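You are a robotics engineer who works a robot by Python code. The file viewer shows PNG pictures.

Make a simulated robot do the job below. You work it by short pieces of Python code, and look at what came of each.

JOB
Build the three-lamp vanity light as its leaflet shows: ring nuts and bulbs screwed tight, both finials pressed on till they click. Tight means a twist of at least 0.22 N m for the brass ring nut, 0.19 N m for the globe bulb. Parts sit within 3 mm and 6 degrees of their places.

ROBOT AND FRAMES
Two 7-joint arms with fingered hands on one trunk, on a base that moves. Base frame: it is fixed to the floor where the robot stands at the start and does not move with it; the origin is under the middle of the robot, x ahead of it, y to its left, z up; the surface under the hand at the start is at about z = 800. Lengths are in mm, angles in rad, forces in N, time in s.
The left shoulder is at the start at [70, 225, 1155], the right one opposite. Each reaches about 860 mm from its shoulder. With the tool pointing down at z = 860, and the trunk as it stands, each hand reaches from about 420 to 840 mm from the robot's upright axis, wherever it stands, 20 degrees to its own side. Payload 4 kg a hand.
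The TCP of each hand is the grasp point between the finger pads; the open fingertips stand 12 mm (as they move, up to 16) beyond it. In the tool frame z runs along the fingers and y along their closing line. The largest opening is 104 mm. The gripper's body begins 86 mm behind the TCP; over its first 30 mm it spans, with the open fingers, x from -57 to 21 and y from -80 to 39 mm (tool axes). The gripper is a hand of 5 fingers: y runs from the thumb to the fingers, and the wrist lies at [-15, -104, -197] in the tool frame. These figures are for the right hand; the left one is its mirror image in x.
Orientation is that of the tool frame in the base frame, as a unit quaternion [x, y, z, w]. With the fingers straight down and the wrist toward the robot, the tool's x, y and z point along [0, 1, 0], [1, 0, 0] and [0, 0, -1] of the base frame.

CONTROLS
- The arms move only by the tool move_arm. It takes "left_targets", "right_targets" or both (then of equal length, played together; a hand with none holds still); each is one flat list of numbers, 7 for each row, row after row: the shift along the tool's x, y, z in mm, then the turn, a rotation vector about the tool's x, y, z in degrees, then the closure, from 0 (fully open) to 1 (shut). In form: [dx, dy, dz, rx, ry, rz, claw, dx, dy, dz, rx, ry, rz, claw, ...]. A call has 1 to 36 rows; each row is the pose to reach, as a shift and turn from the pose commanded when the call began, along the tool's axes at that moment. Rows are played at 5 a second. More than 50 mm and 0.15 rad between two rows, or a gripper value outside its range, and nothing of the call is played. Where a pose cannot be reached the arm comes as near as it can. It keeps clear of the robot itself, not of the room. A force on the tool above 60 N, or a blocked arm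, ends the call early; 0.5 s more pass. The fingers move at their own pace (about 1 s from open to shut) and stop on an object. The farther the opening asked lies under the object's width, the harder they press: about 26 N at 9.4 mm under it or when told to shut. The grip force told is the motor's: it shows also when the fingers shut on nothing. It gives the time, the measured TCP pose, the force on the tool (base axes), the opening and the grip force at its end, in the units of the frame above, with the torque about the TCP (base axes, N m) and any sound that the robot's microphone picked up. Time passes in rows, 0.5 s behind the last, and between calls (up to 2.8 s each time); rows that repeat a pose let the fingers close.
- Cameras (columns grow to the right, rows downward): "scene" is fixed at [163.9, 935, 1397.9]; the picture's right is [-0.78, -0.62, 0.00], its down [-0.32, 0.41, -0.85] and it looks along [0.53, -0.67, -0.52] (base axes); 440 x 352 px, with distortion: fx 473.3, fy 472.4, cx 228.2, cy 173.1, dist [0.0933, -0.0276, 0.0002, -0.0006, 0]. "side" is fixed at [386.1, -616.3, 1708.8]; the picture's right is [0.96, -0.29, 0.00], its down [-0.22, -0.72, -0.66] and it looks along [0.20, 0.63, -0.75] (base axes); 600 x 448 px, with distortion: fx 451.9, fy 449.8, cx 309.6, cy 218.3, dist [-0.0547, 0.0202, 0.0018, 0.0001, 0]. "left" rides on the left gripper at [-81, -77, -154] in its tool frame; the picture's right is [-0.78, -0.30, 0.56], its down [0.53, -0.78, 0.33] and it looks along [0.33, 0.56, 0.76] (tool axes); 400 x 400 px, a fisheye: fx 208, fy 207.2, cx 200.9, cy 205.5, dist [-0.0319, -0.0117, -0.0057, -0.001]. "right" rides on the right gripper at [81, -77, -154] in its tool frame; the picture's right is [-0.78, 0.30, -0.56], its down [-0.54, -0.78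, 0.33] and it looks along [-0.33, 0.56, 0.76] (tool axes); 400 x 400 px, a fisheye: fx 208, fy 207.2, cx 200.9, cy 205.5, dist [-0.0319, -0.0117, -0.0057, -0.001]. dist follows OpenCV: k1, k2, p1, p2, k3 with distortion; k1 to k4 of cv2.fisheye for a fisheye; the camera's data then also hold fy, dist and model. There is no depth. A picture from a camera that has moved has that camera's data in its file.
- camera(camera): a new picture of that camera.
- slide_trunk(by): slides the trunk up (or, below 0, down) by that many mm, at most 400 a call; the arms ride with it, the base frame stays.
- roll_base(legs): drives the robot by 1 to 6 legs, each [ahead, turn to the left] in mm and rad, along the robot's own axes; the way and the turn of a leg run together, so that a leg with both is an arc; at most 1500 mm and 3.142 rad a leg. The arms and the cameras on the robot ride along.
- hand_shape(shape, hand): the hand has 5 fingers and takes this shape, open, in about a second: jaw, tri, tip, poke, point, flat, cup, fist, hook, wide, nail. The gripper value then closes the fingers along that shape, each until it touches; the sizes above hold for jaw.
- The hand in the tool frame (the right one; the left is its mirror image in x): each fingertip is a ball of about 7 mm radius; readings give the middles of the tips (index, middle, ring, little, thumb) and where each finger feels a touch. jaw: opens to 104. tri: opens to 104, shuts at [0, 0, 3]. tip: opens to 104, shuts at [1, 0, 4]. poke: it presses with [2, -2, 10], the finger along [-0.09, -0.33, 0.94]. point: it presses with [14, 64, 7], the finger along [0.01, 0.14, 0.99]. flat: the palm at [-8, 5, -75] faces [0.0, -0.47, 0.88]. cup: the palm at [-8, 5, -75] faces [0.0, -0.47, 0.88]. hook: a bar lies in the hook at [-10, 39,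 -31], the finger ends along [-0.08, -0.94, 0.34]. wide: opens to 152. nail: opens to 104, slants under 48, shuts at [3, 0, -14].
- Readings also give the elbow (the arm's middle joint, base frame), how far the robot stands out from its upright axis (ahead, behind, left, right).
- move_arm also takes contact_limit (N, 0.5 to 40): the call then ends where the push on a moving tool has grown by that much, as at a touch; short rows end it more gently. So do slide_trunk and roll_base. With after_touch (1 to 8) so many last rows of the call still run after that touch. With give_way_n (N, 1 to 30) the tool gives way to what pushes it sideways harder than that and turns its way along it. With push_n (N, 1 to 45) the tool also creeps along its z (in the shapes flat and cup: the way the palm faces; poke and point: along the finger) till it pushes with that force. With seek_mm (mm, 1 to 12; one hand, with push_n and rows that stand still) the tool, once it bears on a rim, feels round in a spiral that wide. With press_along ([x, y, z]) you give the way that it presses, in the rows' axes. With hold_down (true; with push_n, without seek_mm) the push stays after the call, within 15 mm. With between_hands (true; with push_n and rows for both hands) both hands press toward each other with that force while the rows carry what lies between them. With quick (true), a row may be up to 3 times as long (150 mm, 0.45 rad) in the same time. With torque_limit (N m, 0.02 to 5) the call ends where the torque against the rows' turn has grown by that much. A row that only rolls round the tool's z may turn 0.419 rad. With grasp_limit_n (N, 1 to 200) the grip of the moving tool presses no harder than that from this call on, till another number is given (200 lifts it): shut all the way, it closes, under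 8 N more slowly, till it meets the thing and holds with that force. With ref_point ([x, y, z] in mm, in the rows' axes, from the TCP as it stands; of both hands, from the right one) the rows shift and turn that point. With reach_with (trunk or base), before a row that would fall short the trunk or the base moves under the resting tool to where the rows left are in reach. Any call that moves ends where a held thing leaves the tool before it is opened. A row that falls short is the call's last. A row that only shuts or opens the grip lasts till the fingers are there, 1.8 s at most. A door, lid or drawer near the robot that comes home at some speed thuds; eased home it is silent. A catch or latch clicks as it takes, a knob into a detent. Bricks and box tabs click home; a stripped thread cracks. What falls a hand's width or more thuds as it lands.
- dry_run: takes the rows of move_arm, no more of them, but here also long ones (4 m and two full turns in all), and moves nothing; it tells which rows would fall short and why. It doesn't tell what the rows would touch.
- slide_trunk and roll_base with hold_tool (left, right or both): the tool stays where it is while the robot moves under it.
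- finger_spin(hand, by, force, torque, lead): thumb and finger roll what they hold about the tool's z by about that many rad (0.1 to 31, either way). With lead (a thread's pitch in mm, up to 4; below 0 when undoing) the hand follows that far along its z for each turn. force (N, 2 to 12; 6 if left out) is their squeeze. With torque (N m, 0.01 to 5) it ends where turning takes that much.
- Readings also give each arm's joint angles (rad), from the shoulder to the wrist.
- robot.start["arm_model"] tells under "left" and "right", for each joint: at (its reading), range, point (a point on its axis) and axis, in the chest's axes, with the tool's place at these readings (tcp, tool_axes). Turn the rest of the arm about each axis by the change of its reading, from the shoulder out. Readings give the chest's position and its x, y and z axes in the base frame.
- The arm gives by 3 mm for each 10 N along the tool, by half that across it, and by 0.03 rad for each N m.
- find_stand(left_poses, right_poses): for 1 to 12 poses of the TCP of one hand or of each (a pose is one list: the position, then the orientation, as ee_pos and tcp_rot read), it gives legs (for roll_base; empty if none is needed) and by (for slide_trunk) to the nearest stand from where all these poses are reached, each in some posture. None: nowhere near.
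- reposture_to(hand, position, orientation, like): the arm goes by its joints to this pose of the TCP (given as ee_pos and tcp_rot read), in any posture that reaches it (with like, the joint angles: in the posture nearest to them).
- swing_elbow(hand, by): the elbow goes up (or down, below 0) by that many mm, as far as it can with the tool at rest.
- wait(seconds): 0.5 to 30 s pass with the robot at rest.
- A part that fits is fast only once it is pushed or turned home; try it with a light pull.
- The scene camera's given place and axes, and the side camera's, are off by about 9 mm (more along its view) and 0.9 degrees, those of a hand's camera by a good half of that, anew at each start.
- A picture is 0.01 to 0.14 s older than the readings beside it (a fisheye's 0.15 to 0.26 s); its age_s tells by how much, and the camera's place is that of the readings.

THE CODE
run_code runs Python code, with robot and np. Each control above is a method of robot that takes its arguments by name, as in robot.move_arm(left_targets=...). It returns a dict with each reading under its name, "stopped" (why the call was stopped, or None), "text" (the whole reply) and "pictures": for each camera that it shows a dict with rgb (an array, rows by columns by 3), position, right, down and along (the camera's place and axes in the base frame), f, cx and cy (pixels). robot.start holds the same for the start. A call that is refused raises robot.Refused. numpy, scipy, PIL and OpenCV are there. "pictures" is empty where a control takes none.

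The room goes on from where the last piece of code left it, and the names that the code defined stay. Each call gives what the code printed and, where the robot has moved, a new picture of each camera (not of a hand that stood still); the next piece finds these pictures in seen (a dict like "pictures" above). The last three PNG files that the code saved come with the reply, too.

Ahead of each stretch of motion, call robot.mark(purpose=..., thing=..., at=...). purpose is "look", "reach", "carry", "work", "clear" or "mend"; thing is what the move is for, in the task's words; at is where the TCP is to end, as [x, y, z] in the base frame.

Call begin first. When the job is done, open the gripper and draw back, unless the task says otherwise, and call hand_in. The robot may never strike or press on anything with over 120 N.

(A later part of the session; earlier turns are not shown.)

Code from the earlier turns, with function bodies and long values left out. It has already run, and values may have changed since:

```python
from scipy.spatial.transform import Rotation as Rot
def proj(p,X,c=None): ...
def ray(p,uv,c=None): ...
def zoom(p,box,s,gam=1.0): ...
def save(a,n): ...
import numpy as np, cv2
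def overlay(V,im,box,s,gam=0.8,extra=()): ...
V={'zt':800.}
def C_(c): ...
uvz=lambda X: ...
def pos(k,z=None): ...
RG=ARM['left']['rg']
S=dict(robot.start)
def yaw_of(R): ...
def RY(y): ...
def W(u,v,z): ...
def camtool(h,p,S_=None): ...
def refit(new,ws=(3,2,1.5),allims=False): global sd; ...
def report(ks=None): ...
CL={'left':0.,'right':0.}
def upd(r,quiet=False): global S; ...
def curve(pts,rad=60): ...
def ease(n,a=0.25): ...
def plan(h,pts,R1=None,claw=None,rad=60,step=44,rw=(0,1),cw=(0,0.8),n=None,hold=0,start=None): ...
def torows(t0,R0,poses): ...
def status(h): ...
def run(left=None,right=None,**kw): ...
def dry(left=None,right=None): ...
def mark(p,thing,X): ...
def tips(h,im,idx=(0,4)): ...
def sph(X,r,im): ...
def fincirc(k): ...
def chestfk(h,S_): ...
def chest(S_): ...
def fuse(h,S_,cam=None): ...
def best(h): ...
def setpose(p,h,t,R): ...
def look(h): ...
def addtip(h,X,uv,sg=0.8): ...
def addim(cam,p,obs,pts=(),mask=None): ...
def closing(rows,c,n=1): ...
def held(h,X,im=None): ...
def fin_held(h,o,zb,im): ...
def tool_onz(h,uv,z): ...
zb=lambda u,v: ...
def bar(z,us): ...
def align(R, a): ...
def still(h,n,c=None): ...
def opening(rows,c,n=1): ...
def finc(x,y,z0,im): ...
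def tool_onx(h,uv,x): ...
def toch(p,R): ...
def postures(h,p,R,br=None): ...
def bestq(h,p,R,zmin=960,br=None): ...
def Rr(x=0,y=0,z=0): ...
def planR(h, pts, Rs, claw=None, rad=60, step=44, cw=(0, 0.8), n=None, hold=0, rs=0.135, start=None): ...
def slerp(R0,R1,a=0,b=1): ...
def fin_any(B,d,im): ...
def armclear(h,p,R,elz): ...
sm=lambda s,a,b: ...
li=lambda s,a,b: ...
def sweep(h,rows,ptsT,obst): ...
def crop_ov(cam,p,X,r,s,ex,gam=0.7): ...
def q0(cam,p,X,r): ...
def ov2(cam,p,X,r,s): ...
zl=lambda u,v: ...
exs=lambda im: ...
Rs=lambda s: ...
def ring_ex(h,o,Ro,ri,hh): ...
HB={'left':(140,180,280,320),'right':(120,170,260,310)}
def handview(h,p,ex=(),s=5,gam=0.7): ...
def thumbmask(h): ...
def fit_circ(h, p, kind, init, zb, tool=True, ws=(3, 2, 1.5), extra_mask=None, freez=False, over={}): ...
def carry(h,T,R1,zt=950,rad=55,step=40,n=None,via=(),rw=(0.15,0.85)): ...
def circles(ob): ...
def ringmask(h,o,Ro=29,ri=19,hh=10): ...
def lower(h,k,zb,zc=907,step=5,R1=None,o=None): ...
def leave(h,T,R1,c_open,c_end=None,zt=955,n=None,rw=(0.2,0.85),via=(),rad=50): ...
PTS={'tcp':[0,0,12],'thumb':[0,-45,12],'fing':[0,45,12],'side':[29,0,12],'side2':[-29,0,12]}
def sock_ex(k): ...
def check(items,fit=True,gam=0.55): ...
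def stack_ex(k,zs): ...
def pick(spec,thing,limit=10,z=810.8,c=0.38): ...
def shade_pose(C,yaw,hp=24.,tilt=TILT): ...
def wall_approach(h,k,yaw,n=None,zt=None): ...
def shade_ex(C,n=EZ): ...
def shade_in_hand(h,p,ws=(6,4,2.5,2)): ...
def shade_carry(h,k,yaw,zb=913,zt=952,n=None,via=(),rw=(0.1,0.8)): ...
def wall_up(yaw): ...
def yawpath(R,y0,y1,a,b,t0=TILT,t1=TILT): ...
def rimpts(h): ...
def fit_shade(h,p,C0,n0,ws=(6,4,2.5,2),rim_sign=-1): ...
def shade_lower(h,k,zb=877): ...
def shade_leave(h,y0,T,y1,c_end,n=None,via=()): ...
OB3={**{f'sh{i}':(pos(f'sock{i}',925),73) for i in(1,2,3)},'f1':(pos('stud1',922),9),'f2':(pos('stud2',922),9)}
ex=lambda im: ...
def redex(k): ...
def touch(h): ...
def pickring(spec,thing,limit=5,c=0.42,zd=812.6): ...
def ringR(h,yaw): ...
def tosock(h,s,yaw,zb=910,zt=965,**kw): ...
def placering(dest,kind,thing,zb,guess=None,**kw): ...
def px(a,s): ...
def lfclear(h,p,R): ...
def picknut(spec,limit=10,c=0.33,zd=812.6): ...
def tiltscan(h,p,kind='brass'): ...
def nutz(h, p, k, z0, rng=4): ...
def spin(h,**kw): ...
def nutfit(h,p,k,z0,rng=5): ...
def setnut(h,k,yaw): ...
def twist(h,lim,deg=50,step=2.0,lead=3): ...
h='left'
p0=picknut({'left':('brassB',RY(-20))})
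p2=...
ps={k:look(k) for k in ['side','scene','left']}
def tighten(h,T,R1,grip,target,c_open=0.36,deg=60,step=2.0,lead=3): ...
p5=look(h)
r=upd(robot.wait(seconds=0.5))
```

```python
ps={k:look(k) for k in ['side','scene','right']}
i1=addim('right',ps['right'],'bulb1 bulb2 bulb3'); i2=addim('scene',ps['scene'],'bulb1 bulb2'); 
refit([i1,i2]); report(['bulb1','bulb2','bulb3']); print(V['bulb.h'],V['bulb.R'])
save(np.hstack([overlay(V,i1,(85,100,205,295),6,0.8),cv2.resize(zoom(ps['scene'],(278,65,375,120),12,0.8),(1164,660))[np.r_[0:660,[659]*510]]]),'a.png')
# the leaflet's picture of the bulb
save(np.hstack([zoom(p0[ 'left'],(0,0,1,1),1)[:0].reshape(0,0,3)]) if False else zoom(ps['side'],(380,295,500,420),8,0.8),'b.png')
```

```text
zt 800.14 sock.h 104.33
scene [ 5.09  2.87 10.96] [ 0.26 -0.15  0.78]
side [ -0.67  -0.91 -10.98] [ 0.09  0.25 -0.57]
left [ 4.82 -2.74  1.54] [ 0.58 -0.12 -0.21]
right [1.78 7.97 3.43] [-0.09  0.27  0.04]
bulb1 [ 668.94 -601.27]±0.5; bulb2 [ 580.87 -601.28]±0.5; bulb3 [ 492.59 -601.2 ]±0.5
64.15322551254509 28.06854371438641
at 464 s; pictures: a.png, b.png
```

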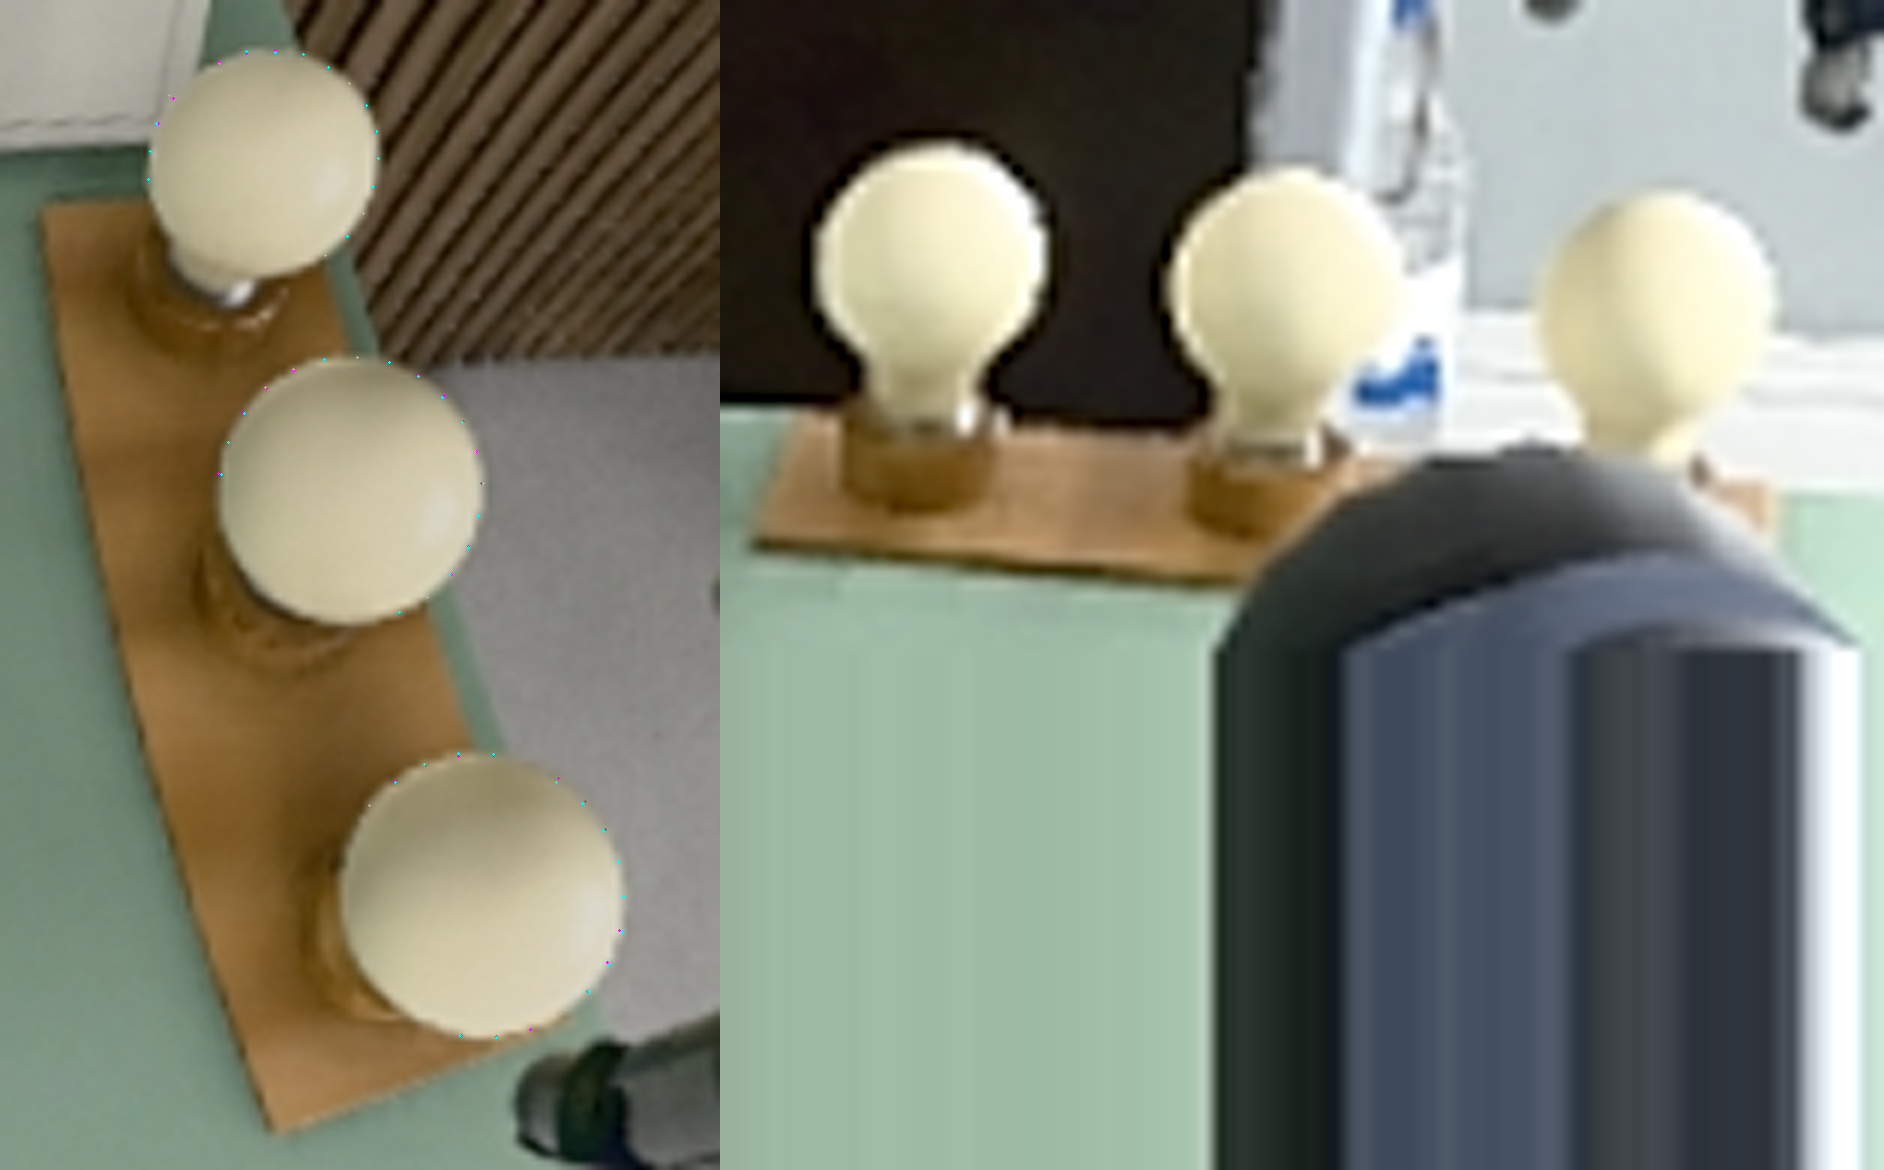

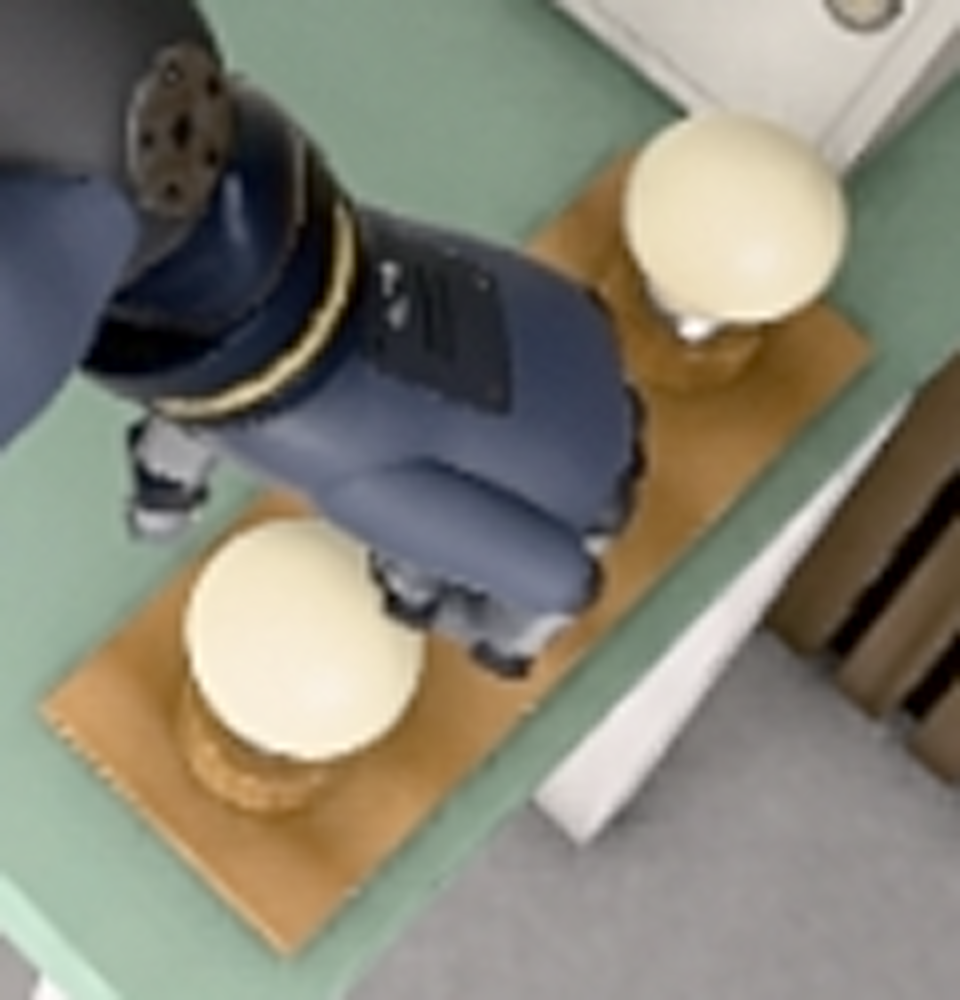

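```python
c0=dict(CL); PK=W(345,480,985)
rl=leave('left',PK,RY(-58),0.36,0.3,zt=975) if False else None
t,R=best('left'); CL['left']=0.36; rl=opening(plan('left',[np.r_[t[:2],985],PK],RY(-58),rad=55,rw=(0.2,0.9)),0.36,1); CL.update(c0)
print(len(rl)); dry(left=rl); print(bestq('left',PK,RY(-58))); print(sweep('left',rl,PTS,OB3))
h='right'
for y1 in(55,62,70):
    st=(pos('bulb3',867),RY(-45)); T=pos('sock1',980)
    rows=plan(h,[np.r_[st[0][:2],1020],np.r_[T[:2],1020],T],RY(y1),rad=70,step=46,rw=(0.15,0.92),start=st)
    t,R=best(h); pts=[(st[0],st[1],0.4)]+[(st[0]+st[1]@r[:3],st[1]@Rot.from_rotvec(np.radians(r[3:6])).as_matrix(),0.4) for r in rows]+[(pos('sock1',945),RY(y1),0.4),(pos('sock1',945),RY(y1-15),0.4),(pos('sock1',945),RY(y1-30),0.4)]
    print(y1,len(rows)); dry(right=torows(t,R,pts))
print([(uvz(p[0]).round(0).tolist(),round(yaw_of(p[1]))) for p in pts])
```

```text
17
DRY every row is in reach
left fingertips at the last pose, as now bent (base frame): [[148.0, 565.0, 981.0], [126.0, 591.0, 1044.0], [133.0, 606.0, 1050.0], [140.0, 615.0, 1056.0], [96.0, 601.0, 982.0]]
(array([-1.02,  0.72,  1.62,  1.95,  1.99, -1.9 , -1.13]), np.float64(0.1), array([  62.67,  449.34, 1030.9 ]))
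{('tcp', 'sh1'): 48, ('tcp', 'sh2'): 0, ('thumb', 'sh1'): 48, ('thumb', 'sh2'): 0, ('fing', 'sh1'): 48, ('fing', 'sh2'): 0, ('fing', 'sh3'): 52, ('fing', 'f2'): 87, ('side', 'sh1'): 48, ('side', 'sh2'): 0, ('side2', 'sh1'): 51, ('side2', 'sh2'): 0}
55 29
DRY right hand would fall short: row 23, 24, 25, 26, 27, 28, 29, 30, 31, 32, 33 (row 23: the arm would meet the other arm; short by 36.0 mm and 0.087 rad; no clear posture reaches the last pose from here; it does with the tool turned by [0.524, 0.035, 0.0] rad about the base axes; with reach_with the robot looks for a place from which the rows are in reach)
right fingertips at the last pose, as now bent (base frame): [[409.0, 444.0, 941.0], [383.0, 400.0, 992.0], [393.0, 388.0, 1000.0], [401.0, 380.0, 1007.0], [348.0, 375.0, 942.0]]
62 29
DRY right hand would fall short: row 23, 24, 25, 26, 27, 28, 29, 30, 31, 32, 33 (row 23: the arm would meet the other arm; short by 39.0 mm and 0.105 rad; no clear posture reaches the last pose from here; it does with the base -100.0 mm ahead and 0.0 to the left and the trunk moved by -150.0; it does with the tool turned by [0.506, 0.105, 0.0] rad about the base axes; with reach_with the robot looks for a place from which the rows are in reach)
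right fingertips at the last pose, as now bent (base frame): [[404.0, 448.0, 941.0], [384.0, 401.0, 992.0], [395.0, 390.0, 1000.0], [404.0, 383.0, 1007.0], [353.0, 371.0, 942.0]]
70 29
DRY right hand would fall short: row 23, 24, 25, 26, 27, 28, 29, 30, 31, 32, 33 (row 23: the arm would meet the other arm; short by 43.0 mm and 0.122 rad; the last pose is in reach with the trunk moved by 100.0 mm; with reach_with the robot looks for a place from which the rows are in reach)
right fingertips at the last pose, as now bent (base frame): [[399.0, 451.0, 941.0], [385.0, 402.0, 992.0], [398.0, 392.0, 1000.0], [408.0, 386.0, 1007.0], [358.0, 368.0, 942.0]]
[([493.0, -601.0, 867.0], -45), ([493.0, -601.0, 870.0], -45), ([493.0, -601.0, 879.0], -45), ([493.0, -601.0, 895.0], -45), ([493.0, -601.0, 916.0], -45), ([493.0, -601.0, 944.0], -45), ([493.0, -598.0, 978.0], -45), ([493.0, -575.0, 1009.0], -44), ([494.0, -532.0, 1020.0], -37), ([495.0, -488.0, 1020.0], -30), ([496.0, -443.0, 1020.0], -24), ([497.0, -398.0, 1020.0], -17), ([498.0, -354.0, 1020.0], -10), ([499.0, -309.0, 1020.0], -3), ([500.0, -265.0, 1020.0], 4), ([501.0, -220.0, 1020.0], 11), ([503.0, -175.0, 1020.0], 18), ([504.0, -131.0, 1020.0], 24), ([505.0, -86.0, 1020.0], 31), ([506.0, -41.0, 1020.0], 38), ([507.0, 3.0, 1020.0], 45), ([508.0, 48.0, 1020.0], 52), ([509.0, 92.0, 1020.0], 59), ([510.0, 133.0, 1020.0], 65), ([510.0, 166.0, 1019.0], 70), ([511.0, 194.0, 1015.0], 70), ([512.0, 213.0, 1006.0], 70), ([512.0, 219.0, 992.0], 70), ([512.0, 220.0, 983.0], 70), ([512.0, 220.0, 980.0], 70), ([512.0, 220.0, 945.0], 70), ([512.0, 220.0, 945.0], 55), ([512.0, 220.0, 945.0], 40)]
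at 464 s; pictures: scene, side
```

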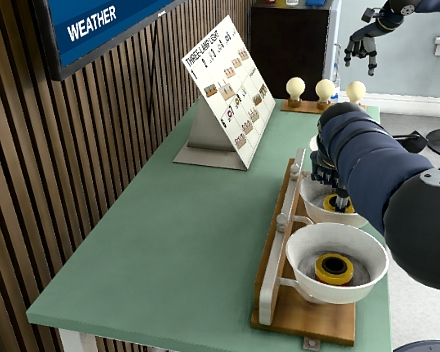

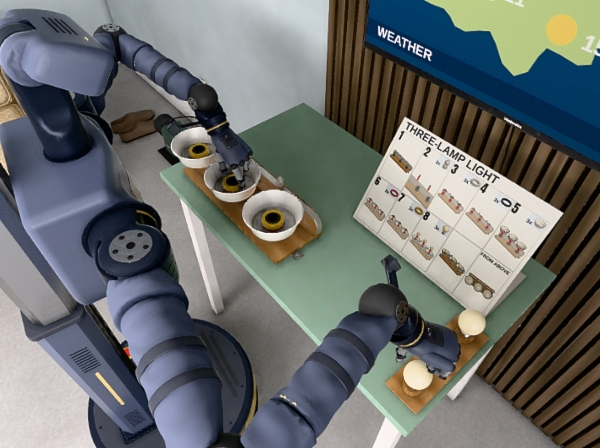

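```python
for u,v,y in((400,500,-70),(420,480,-70),(420,500,-86),(440,480,-70),(430,520,-50),(430,500,-30),(420,500,0)):
    Q,E=postures('left',W(u,v,990),RY(y)); q0=np.array(S['left_joint angles']); i=np.abs(Q-q0).sum(1).argmin(); print(u,v,y,Q[i],uvz(E[i]),np.minimum(Q[i]-RG[:,0],RG[:,1]-Q[i]).min().round(2))
print(RG.T)
```

```text
400 500 -70 [ 1.67  2.2  -1.5   1.76  2.19 -1.68 -1.44] [  92.64  491.96 1137.31] 0.33
420 480 -70 [ 1.63  2.16 -1.49  1.8   2.21 -1.6  -1.39] [ 102.97  496.73 1145.12] 0.4
420 500 -86 [ 1.71  2.06 -1.53  1.66  2.18 -1.82 -1.62] [ 137.09  508.18 1135.53] 0.19
440 480 -70 [ 1.65  2.1  -1.5   1.77  2.2  -1.59 -1.36] [ 121.22  503.55 1143.98] 0.41
430 520 -50 [ 1.65  2.2  -1.49  1.74  2.15 -1.48 -1.19] [  90.8   491.31 1141.28] 0.36
430 500 -30 [ 1.64  2.33 -1.48  1.94  2.03 -1.26 -0.81] [  54.47  471.82 1140.61] 0.24
420 500 0 [ 1.63  2.47 -1.46  2.16  1.72 -1.08 -0.19] [  16.72  444.57 1140.14] 0.1
[[-1.15 -0.4  -2.57  0.03 -2.86 -2.01 -3.  ]
 [ 2.97  2.57  2.57  2.51  2.86  2.01  3.  ]]
at 464 s; pictures: none, as the robot has not moved
```

```python
def fit_globe(h,p,o0):
    # globe's centre in the tool frame from one hand picture
    c,V2,im,q=fit_circ(h,p,'bulb',o0[:2],o0[2]+V['bulb.h'],tool=True,ws=(3,2,1.5),freez=True); c=c-[0,0,V['bulb.h']]
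    return c,q,V2,im
def globe_w(k): return pos(k,V['zt']+V['bulb.h'])
PK=W(440,470,990); t,R=best('left'); CL['left']=0.36; rl=opening(plan('left',[np.r_[t[:2],990],PK],RY(-70),rad=55,rw=(0.2,0.9)),0.36,1)
GZ=4.4   # globe centre this far along the tool: tips just under the equator
Tg=globe_w('bulb3')-RY(-45)@[0,-0.4,GZ-1.6]; print(uvz(Tg))
rr=plan('right',[Tg+[0,0,35],Tg],RY(-45),claw=0.3,n=len(rl))
r=dry(left=rl,right=rr)
if 'every row is in reach' in r['text']:
    mark('reach','globe bulb',Tg); run(left=rl,right=rr,grasp_limit_n=8)
    h='right'; p=look(h); t,R=best(h); o0=R.T@(globe_w('bulb3')-t); o,q,V2,im=fit_globe(h,p,o0); print('world',o0,'camera',o,q)
    save(overlay(V2,im,HB[h],6,0.8),'a.png')
```

```text
[ 492.87 -601.48  867.1 ]
DRY every row is in reach
left fingertips at the last pose, as now bent (base frame): [[235.0, 589.0, 986.0], [219.0, 618.0, 1049.0], [229.0, 632.0, 1055.0], [237.0, 640.0, 1061.0], [191.0, 635.0, 987.0]]
right fingertips at the last pose, as now bent (base frame): [[738.0, -365.0, 862.0], [688.0, -355.0, 914.0], [680.0, -369.0, 922.0], [675.0, -379.0, 929.0], [652.0, -332.0, 864.0]]
left uvz [443.74 470.98 989.7 ] yaw -70.7 tilt [0.17 0.16] F [0.4 0.8 1.1] T [-0.04 -0.02  0.  ] open 67.6 grip 0.0
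   tips [-0.7 40.1  4.3] [  9.3  -2.9 -46.7] [  0.7 -40.6   3.5] q [ 1.84  2.09 -1.58  1.79  2.12 -1.66 -1.29] elbow [ 129.52  504.08 1111.4 ]
right uvz [ 493.01 -602.24  867.34] yaw -45.1 tilt [ 0.14 -0.14] F [ 0.6 -1.   1.4] T [-0.01 -0.02  0.  ] open 73.8 grip 0.0
   tips [ 0.  44.3  4.4] [ -8.2  -4.4 -48.7] [  0.2 -44.8   3.2] q [ 1.42  1.65 -1.72  1.98 -2.32  1.01 -1.87] elbow [ 112.02 -582.67 1150.9 ]
   right_touch : [None, [-7.4, 1.8, -24.1], None, None, None]
   left joints allow a turn about the tool's z of : [2.094, -3.84]
   right joints allow a turn about the tool's z of : [5.411, -0.524]
world [ 0.56 -0.66  3.42] camera [-0.8  -0.12  2.42] (6, 0.24)
at 468 s; pictures: scene, right, left, side, a.png
```

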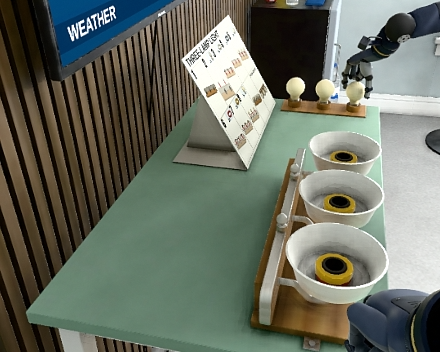

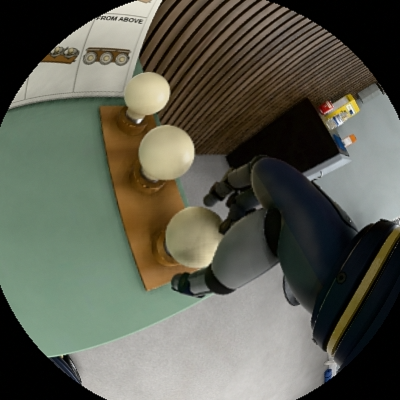

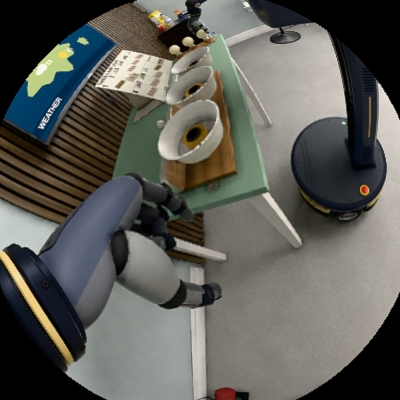

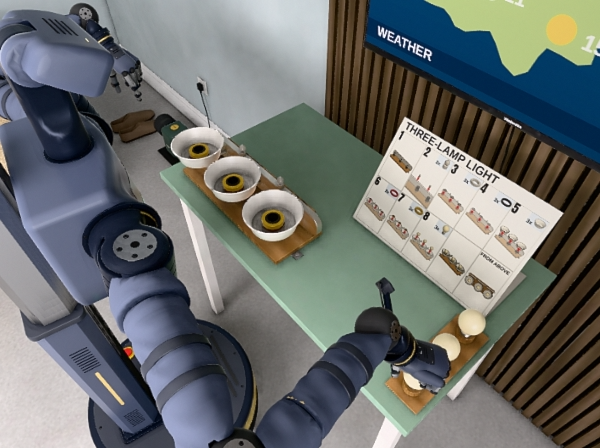

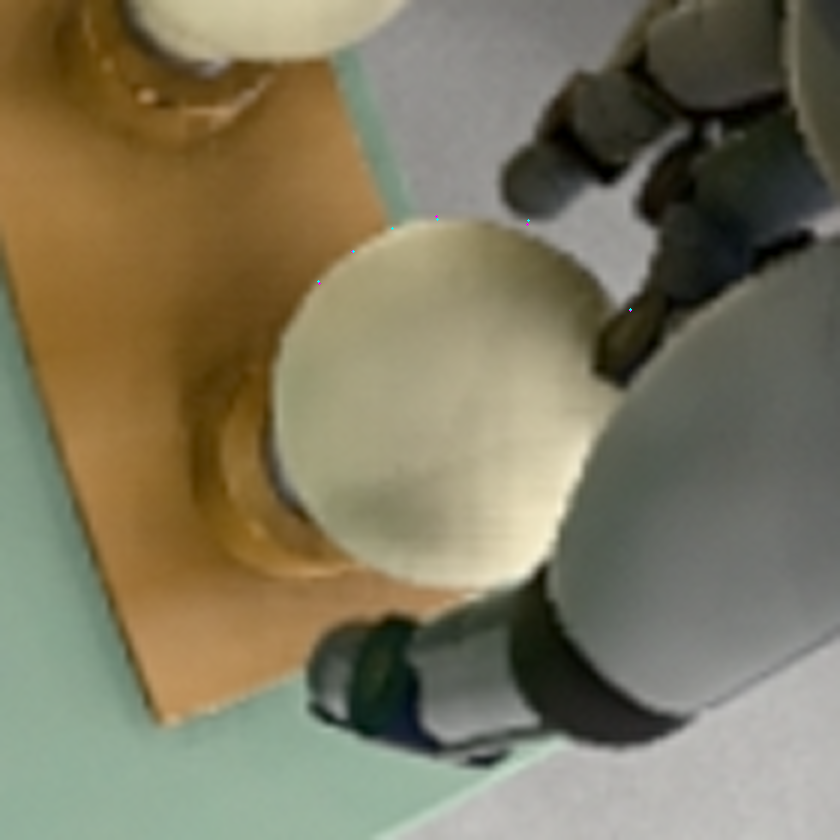

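```python
from scipy.optimize import least_squares
from scipy.ndimage import map_coordinates
def sil(cam,p,X,R_,th):
    o=ray(p,np.array([[200.,200.]]),C_(cam))[0]; d=X-o; L=np.linalg.norm(d); d=d/L; a=np.cross(d,p['down']); a/=np.linalg.norm(a); b=np.cross(d,a)
    return proj(p,X-d*R_**2/L+R_*np.sqrt(1-(R_/L)**2)*(np.cos(th)[:,None]*a+np.sin(th)[:,None]*b),C_(cam))
def globe_edges(cam,p,X,w=3.5,R_=28.07):
    th=np.linspace(0,2*np.pi,60,endpoint=False); q=sil(cam,p,X,R_,th); c=q.mean(0); n=q-c; n/=np.linalg.norm(n,axis=1)[:,None]
    s=np.arange(-w-1.5,w+1.51,0.25); pts=q[:,None]+s[None,:,None]*n[:,None]; img=p['rgb'].astype(float)
    pr=np.stack([map_coordinates(img[...,k],[pts[...,1],pts[...,0]],order=3,mode='nearest') for k in range(3)],-1)
    g=np.linalg.norm(pr[:,4:]-pr[:,:-4],axis=2); sm=s[2:-2]; g[:,np.abs(sm)>w]=0; i=g.argmax(1); k=np.arange(len(th))
    ins=pr[k,np.maximum(i+2-6,0)]; yel=(ins[:,0]>70)&(ins[:,1]>0.9*ins[:,0])&(ins[:,1]<1.08*ins[:,0])&(ins[:,2]<0.9*ins[:,1])
    ok=(g[k,i]>14)&yel&(np.abs(sm[i])<w-0.1); return th[ok],(q+sm[i][:,None]*n)[ok],n[ok]
def fitglobe(obs,X0,sig=4.,R_=28.07):
    X=np.array(X0,float)
    for w in(3.5,2.5,1.5):
        E=[(cam,p,*globe_edges(cam,p,X,w)) for cam,p in obs]
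        f=lambda x:np.r_[np.concatenate([((sil(cam,p,x,R_,th)-e)*n).sum(1)/0.3 for cam,p,th,e,n in E if len(th)]),(x-X0)/sig]
        r=least_squares(f,X,loss='cauchy'); X=r.x
    return X,[len(e[2]) for e in E],round(float(np.median(np.abs(r.fun[:-3]))*0.3),2),E
def showglobe(cam,p,X,E,box,s=6,gam=0.8):
    a=zoom(p,box,s,gam).copy()
    for q,col in((sil(cam,p,X,28.07,np.linspace(0,6.28,60)),(255,0,0)),(E,(0,0,255))):
        for x in q: cv2.circle(a,tuple(int(round(v)) for v in (x-box[:2]+0.5)*s-0.5),1,col,-1)
    return a
X,n,e,E=fitglobe([('right',p)],globe_w('bulb3')); print(uvz(X),n,e,'tool',R.T@(X-t))
save(showglobe('right',p,X,E[0][3],np.array(HB[h])),'a.png')
X2,n,e,E=fitglobe([('right',ps['right']),('side',ps['side'])],globe_w('bulb3')); print(uvz(X2),n,e,'tool',R.T@(X2-t))
```

```text
[ 491.79 -602.31  863.47] [37] 0.13 tool [-0.79 -0.44  4.25]
[ 492.47 -601.33  864.3 ] [54, 53] 0.24 tool [ 0.39 -0.65  3.42]
at 468 s; pictures: a.png
```

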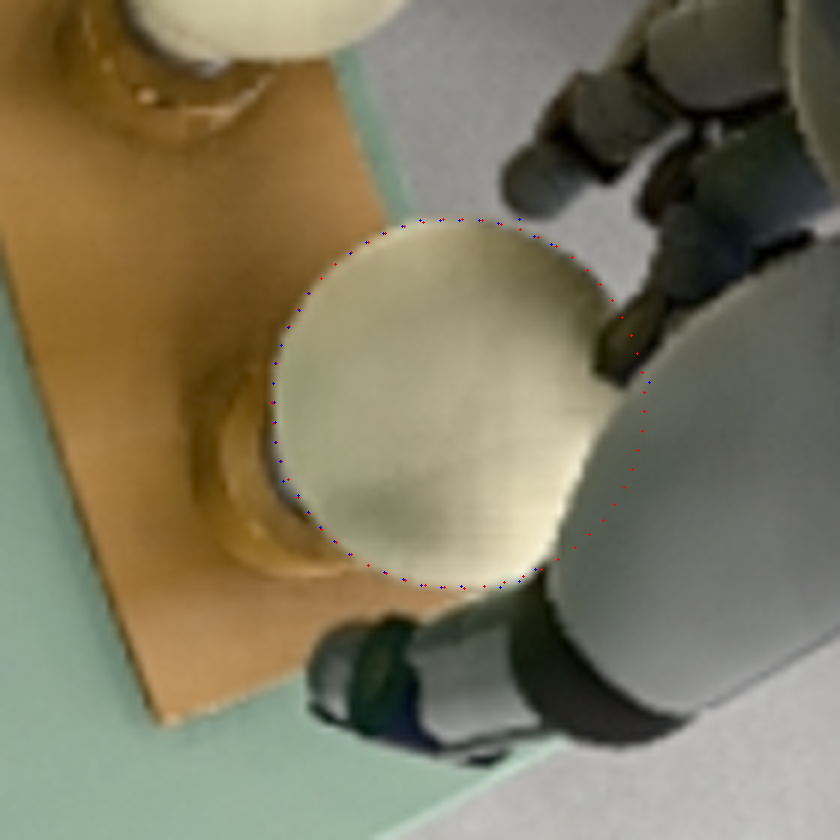

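```python
for y1 in(62,):
    T=pos('sock1',985); t,R=best(h)
    rows=plan(h,[np.r_[t[:2],1020],np.r_[T[:2],1020],T],RY(y1),rad=70,step=46,rw=(0.15,0.92))
    ex=torows(t,R,[(pos('sock1',945),RY(y1),0.4),(pos('sock1',945),RY(y1-12),0.4),(pos('sock1',945),RY(y1-24),0.4),(pos('sock1',945),RY(y1-32),0.4)])
    print(y1,len(rows)); r=dry(right=np.vstack([rows,ex]))
if 'every row is in reach' in r['text'] or 'short: row 33' in r['text']:
    mark('reach','globe bulb',t); run(right=still(h,2,1.0),grasp_limit_n=8)
    p=look(h); t,R=best(h); X,n,e,E=fitglobe([('right',p)],globe_w('bulb3')); GO=R.T@(X-t); print(uvz(X),n,e,'tool',GO,touch(h))
    save(showglobe('right',p,X,E[0][3],np.array(HB[h])),'a.png')
```

```text
62 29
DRY right hand would fall short: row 33 (row 33: the arm would meet the robot's body; short by 0.0 mm and 0.087 rad; no clear posture reaches the last pose from here; it does with the base -100.0 mm ahead and 0.0 to the left; it does with the tool turned by [-0.035, 0.262, 0.0] rad about the base axes; with reach_with the robot looks for a place from which the rows are in reach)
right fingertips at the last pose, as now bent (base frame): [[404.0, 445.0, 942.0], [383.0, 401.0, 994.0], [394.0, 389.0, 1001.0], [402.0, 382.0, 1008.0], [351.0, 373.0, 943.0]]
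right uvz [ 492.75 -602.12  866.9 ] yaw -45.1 tilt [ 0.08 -0.07] F [-0.8  0.4  2.1] T [ 0.   -0.03  0.01] open 48.1 grip 7.6
   tips [ 0.6 29.9  4. ] [ -9.1  -3.7 -54.2] [  0.3 -34.9   3.5] q [ 1.42  1.65 -1.72  1.98 -2.32  1.01 -1.87] elbow [ 112.02 -582.67 1150.9 ]
   left_mean force : [-0.04, -0.05, -0.07]
   right_mean force : [0.22, -0.2, 2.08]
   right_touch : [[0.1, 25.3, 3.2], None, None, None, [-0.3, -29.1, 5.6]]
   right joints allow a turn about the tool's z of : [5.411, -0.524]
[ 491.19 -601.9   863.23] [28] 0.15 tool [-0.85 -0.89  4.09] [[0.1, 25.3, 3.2], None, [-0.3, -29.1, 5.6]]
at 470 s; pictures: scene, right, side, a.png
```

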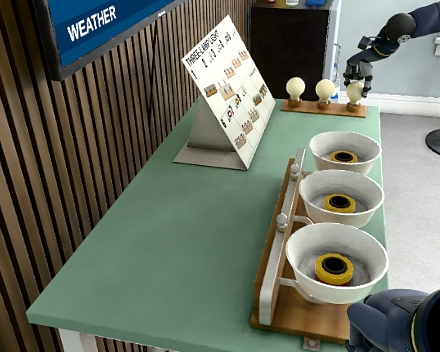

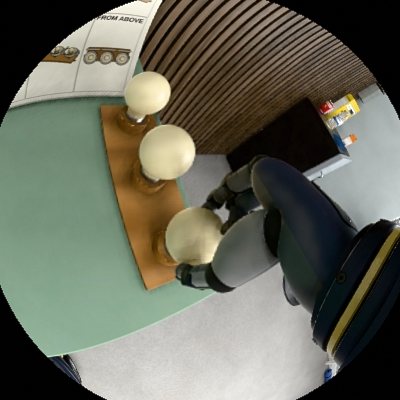

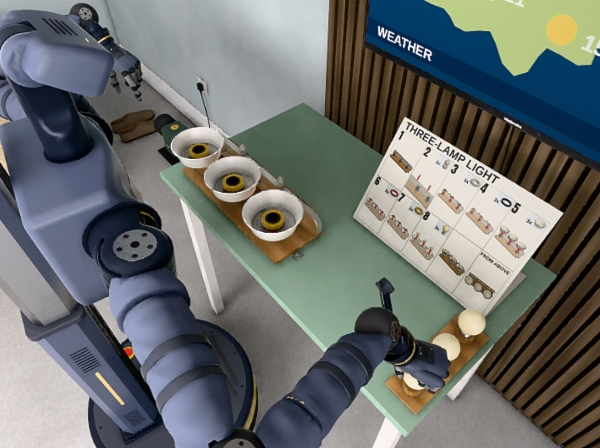

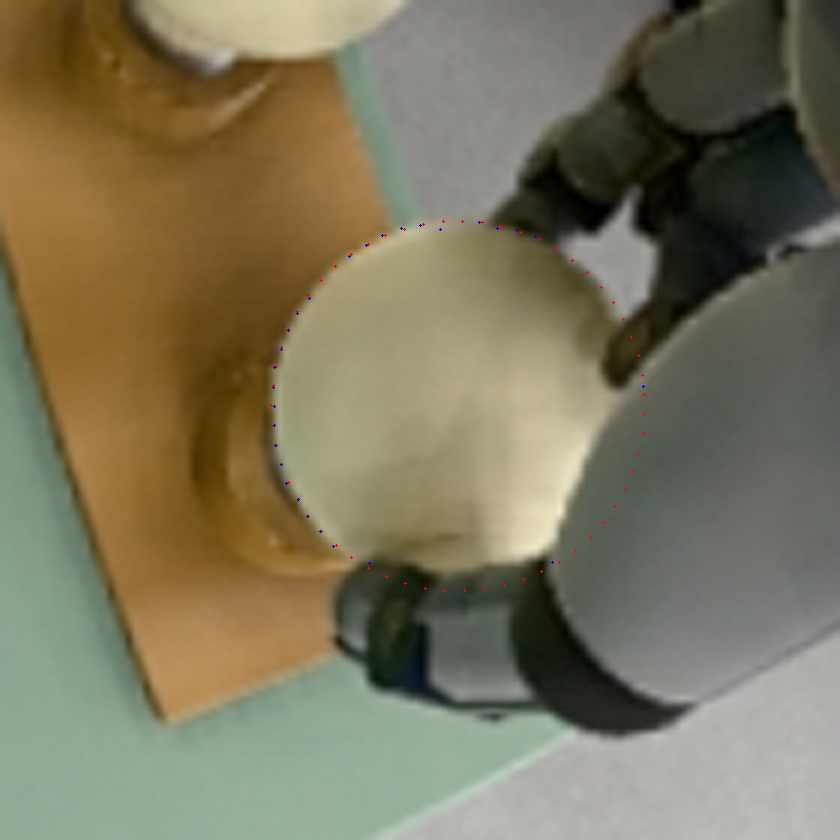

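```python
t,R=best(h); mark('carry','globe bulb',pos('sock1',985))
run(right=plan(h,[t+[0,0,14]],n=3))
def gcheck(h='right'):
    p=look(h); t,R=best(h); X,n,e,E=fitglobe([(h,p)],t+R@GO); print('globe',uvz(X),n,e,'tool',R.T@(X-t),touch(h)); return p,X,E
p,X,E=gcheck(); 
r=upd(robot.wait(seconds=1.5)); print(r['right_mean force'],r['right_opening'],r['right_fingertips']); p,X,E=gcheck()
save(showglobe('right',p,X,E[0][3],np.array(HB[h])),'a.png')
```

```text
right uvz [ 492.42 -601.35  880.94] yaw -45.1 tilt [ 0.18 -0.05] F [ 0.2 -0.6 -0.3] T [ 0.01  0.   -0.01] open 47.8 grip 8.2
   tips [ 0.6 29.9  4. ] [ -9.3  -2.4 -58.8] [  0.3 -34.9   3.5] q [ 1.44  1.66 -1.69  2.   -2.29  1.04 -1.9 ] elbow [ 109.79 -579.59 1152.3 ]
   right_touch : [[-0.5, 25.8, 4.8], None, None, None, [0.2, -29.8, 4.6]]
   right joints allow a turn about the tool's z of : [5.411, -0.524]
globe [ 490.95 -601.21  875.64] [32] 0.23 tool [-1.07 -0.57  4.94] [[-0.5, 25.8, 4.8], None, [0.2, -29.8, 4.6]]
[0.08, -0.24, -0.46] 47.8 [[0.6, 29.9, 4.0], [-9.3, -2.4, -58.8], [-24.3, -4.7, -64.7], [-36.9, -5.1, -71.5], [0.3, -34.9, 3.5]]
globe [ 491.43 -601.26  875.04] [32] 0.22 tool [-1.19 -0.31  5.48] [[0.0, 26.2, 5.0], None, [-1.2, -29.5, 5.0]]
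at 473 s; pictures: scene, right, side, a.png
```

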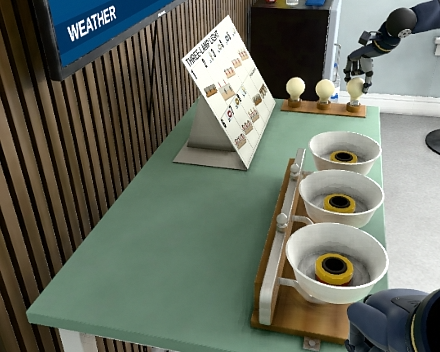

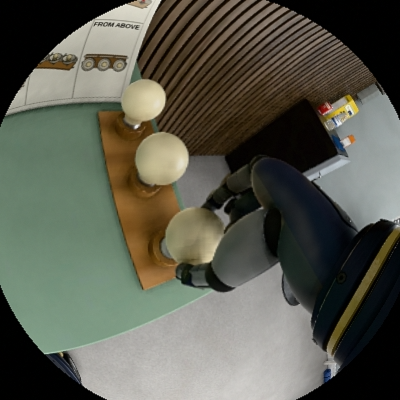

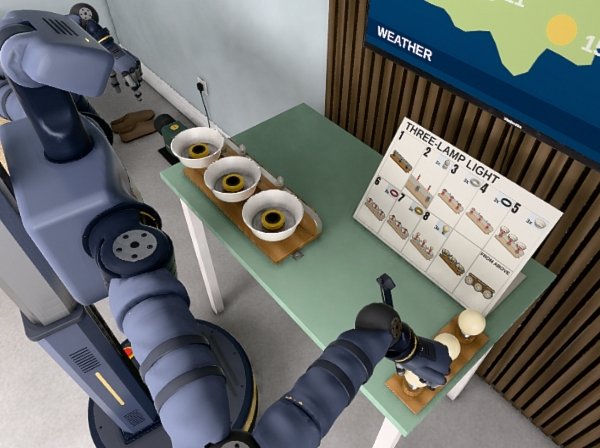

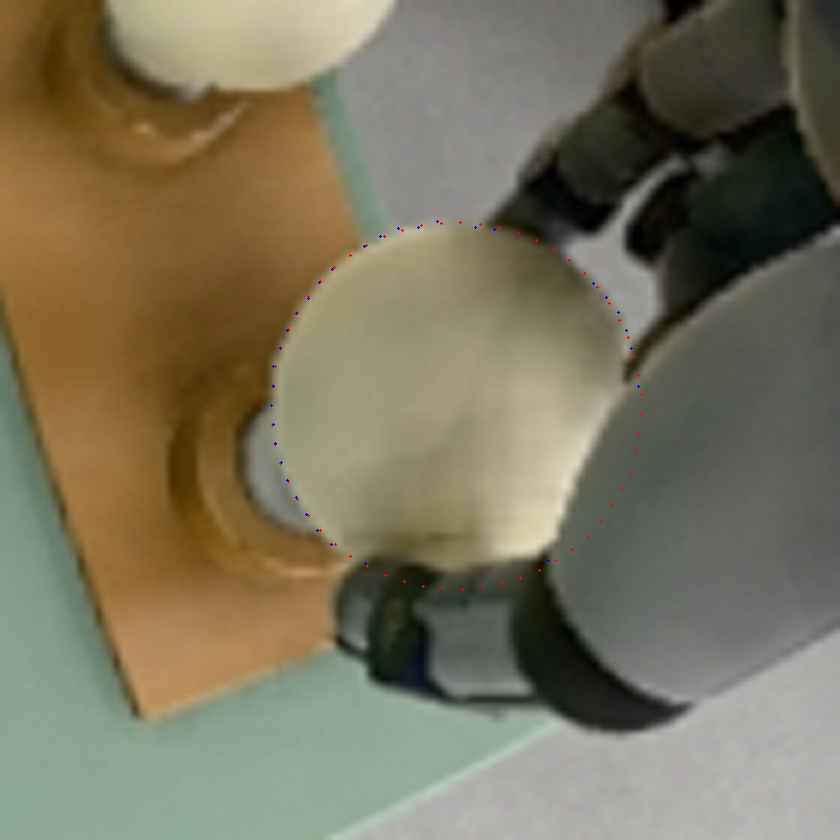

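```python
pA=p; pB=look(h); print(S['clock'], robot.camera(camera='side').get('clock'))
def zonly(p,xy):
    t,R=p['tool']; f=lambda z:t+R@np.r_[xy,z]; z=GO[2]
    for w in(2.5,1.5):
        th,e,n=globe_edges('right',p,f(z),w); z=least_squares(lambda x:((sil('right',p,f(x[0]),28.07,th)-e)*n).sum(1)/0.3,[z],loss='cauchy').x[0]
    return round(z,2)
print(zonly(pA,GO[:2]),zonly(pB,GO[:2]),zonly(seen['right'] if 'tool' in seen['right'] else setpose(seen['right'],h,*best(h)),GO[:2]))
save(np.hstack([zoom(pA,HB[h],6,0.8),zoom(pB,HB[h],6,0.8)]),'a.png')
```

```text
472.7 None
4.43 4.39 4.47
at 473 s; pictures: a.png
```

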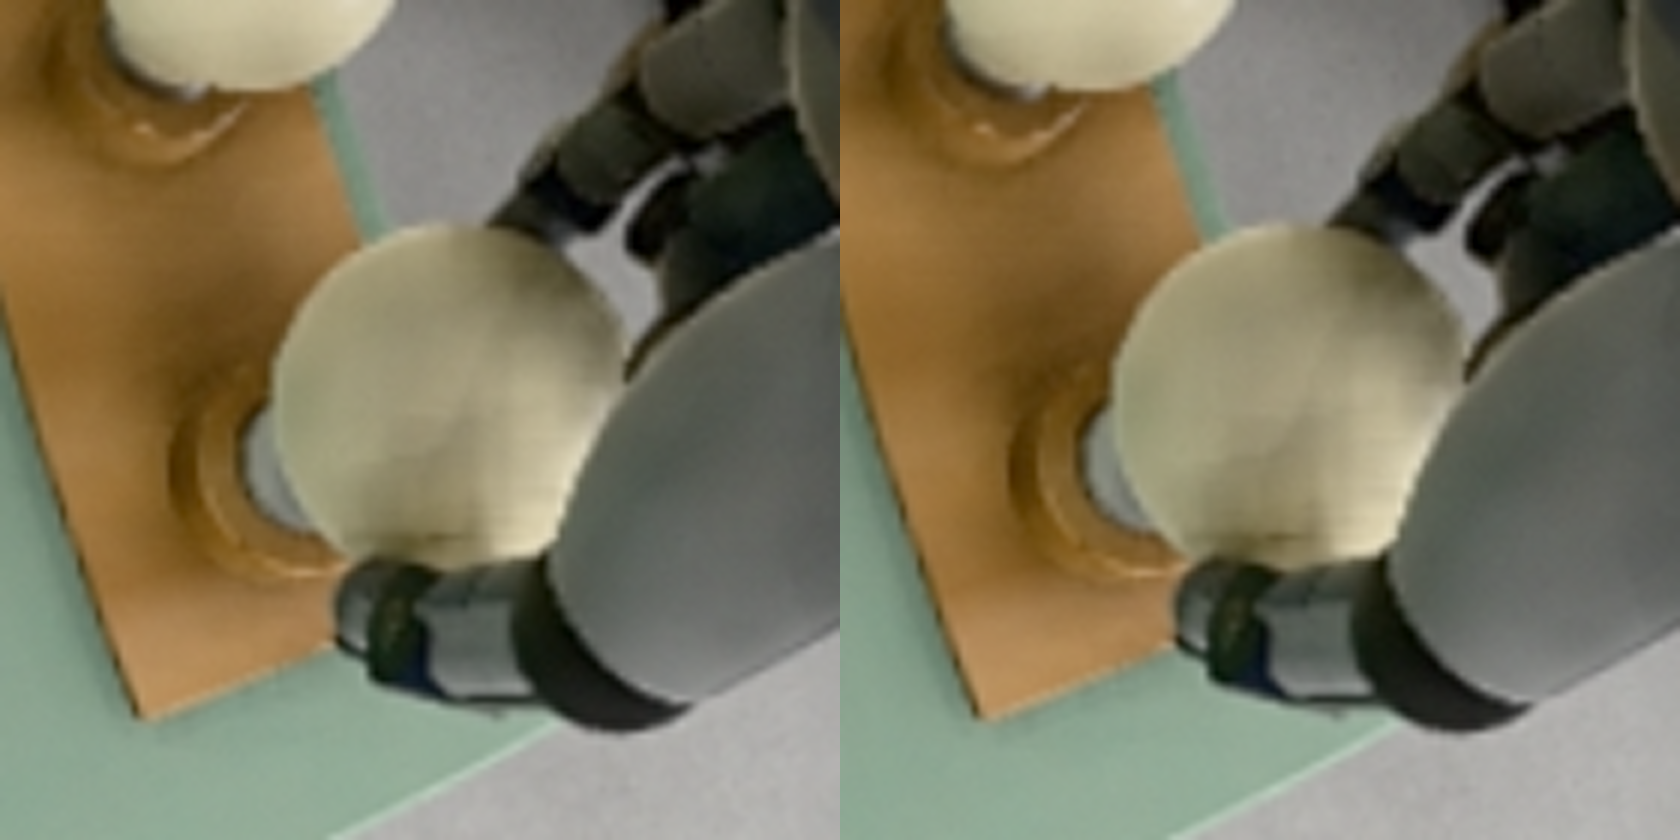

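```python
GO=np.array([-0.7,-0.8,4.4]); y1=68
t,R=best(h); T=pos('sock1',978)-RY(y1)@GO
rows=plan(h,[np.r_[t[:2],1020],np.r_[T[:2],1020],T],RY(y1),rad=70,step=46,rw=(0.12,0.94))
ex=torows(t,R,[(pos('sock1',945),RY(y1),1),(pos('sock1',945),RY(y1-12),1),(pos('sock1',945),RY(y1-26),1)])
r=dry(right=np.vstack([rows,ex]))
if 'every row is in reach' in r['text']:
    mark('carry','globe bulb',T); run(right=rows); p,X,E=gcheck(); print(zonly(p,GO[:2]))
    ps={k:look(k) for k in ['side','scene','left']}
    out=[]
    for k,rr_,s_ in(('scene',42,10),('side',35,12),('left',35,12)):
        q=np.round(proj(ps[k],pos('sock1',945),C_(k))[0]).astype(int); out.append(zoom(ps[k],(q[0]-rr_,q[1]-rr_,q[0]+rr_,q[1]+rr_),s_,0.8))
    save(np.hstack(out[:2]),'a.png'); save(np.hstack([out[2],showglobe('right',p,X,E[0][3],np.array(HB[h]))]),'b.png')
```

```text
DRY every row is in reach
right fingertips at the last pose, as now bent (base frame): [[391.0, 436.0, 942.0], [387.0, 403.0, 1005.0], [400.0, 394.0, 1011.0], [411.0, 389.0, 1017.0], [365.0, 377.0, 943.0]]
right uvz [512.51 219.28 981.54] yaw 68.1 tilt [-0.1  -0.19] F [ 0.4  0.  -0.2] T [-0.02 -0.01 -0.03] open 47.5 grip 7.8
   tips [ 0.6 29.9  4. ] [ -9.3  -2.4 -58.8] [  0.  -33.7   3.8] q [ 1.67 -0.27 -1.58  1.51 -1.79  0.98 -2.59] elbow [ 485.85 -192.45 1185.5 ]
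   right_touch : [[-0.5, 25.9, 5.1], None, None, None, [-0.3, -29.1, 5.4]]
   right joints allow a turn about the tool's z of : [0.524, -0.175]
globe [513.09 218.83 977.23] [31] 0.24 tool [-0.98 -0.51  5.21] [[-0.5, 25.9, 5.1], None, [-0.3, -29.1, 5.4]]
4.69
at 479 s; pictures: scene, right, side, a.png, b.png
```

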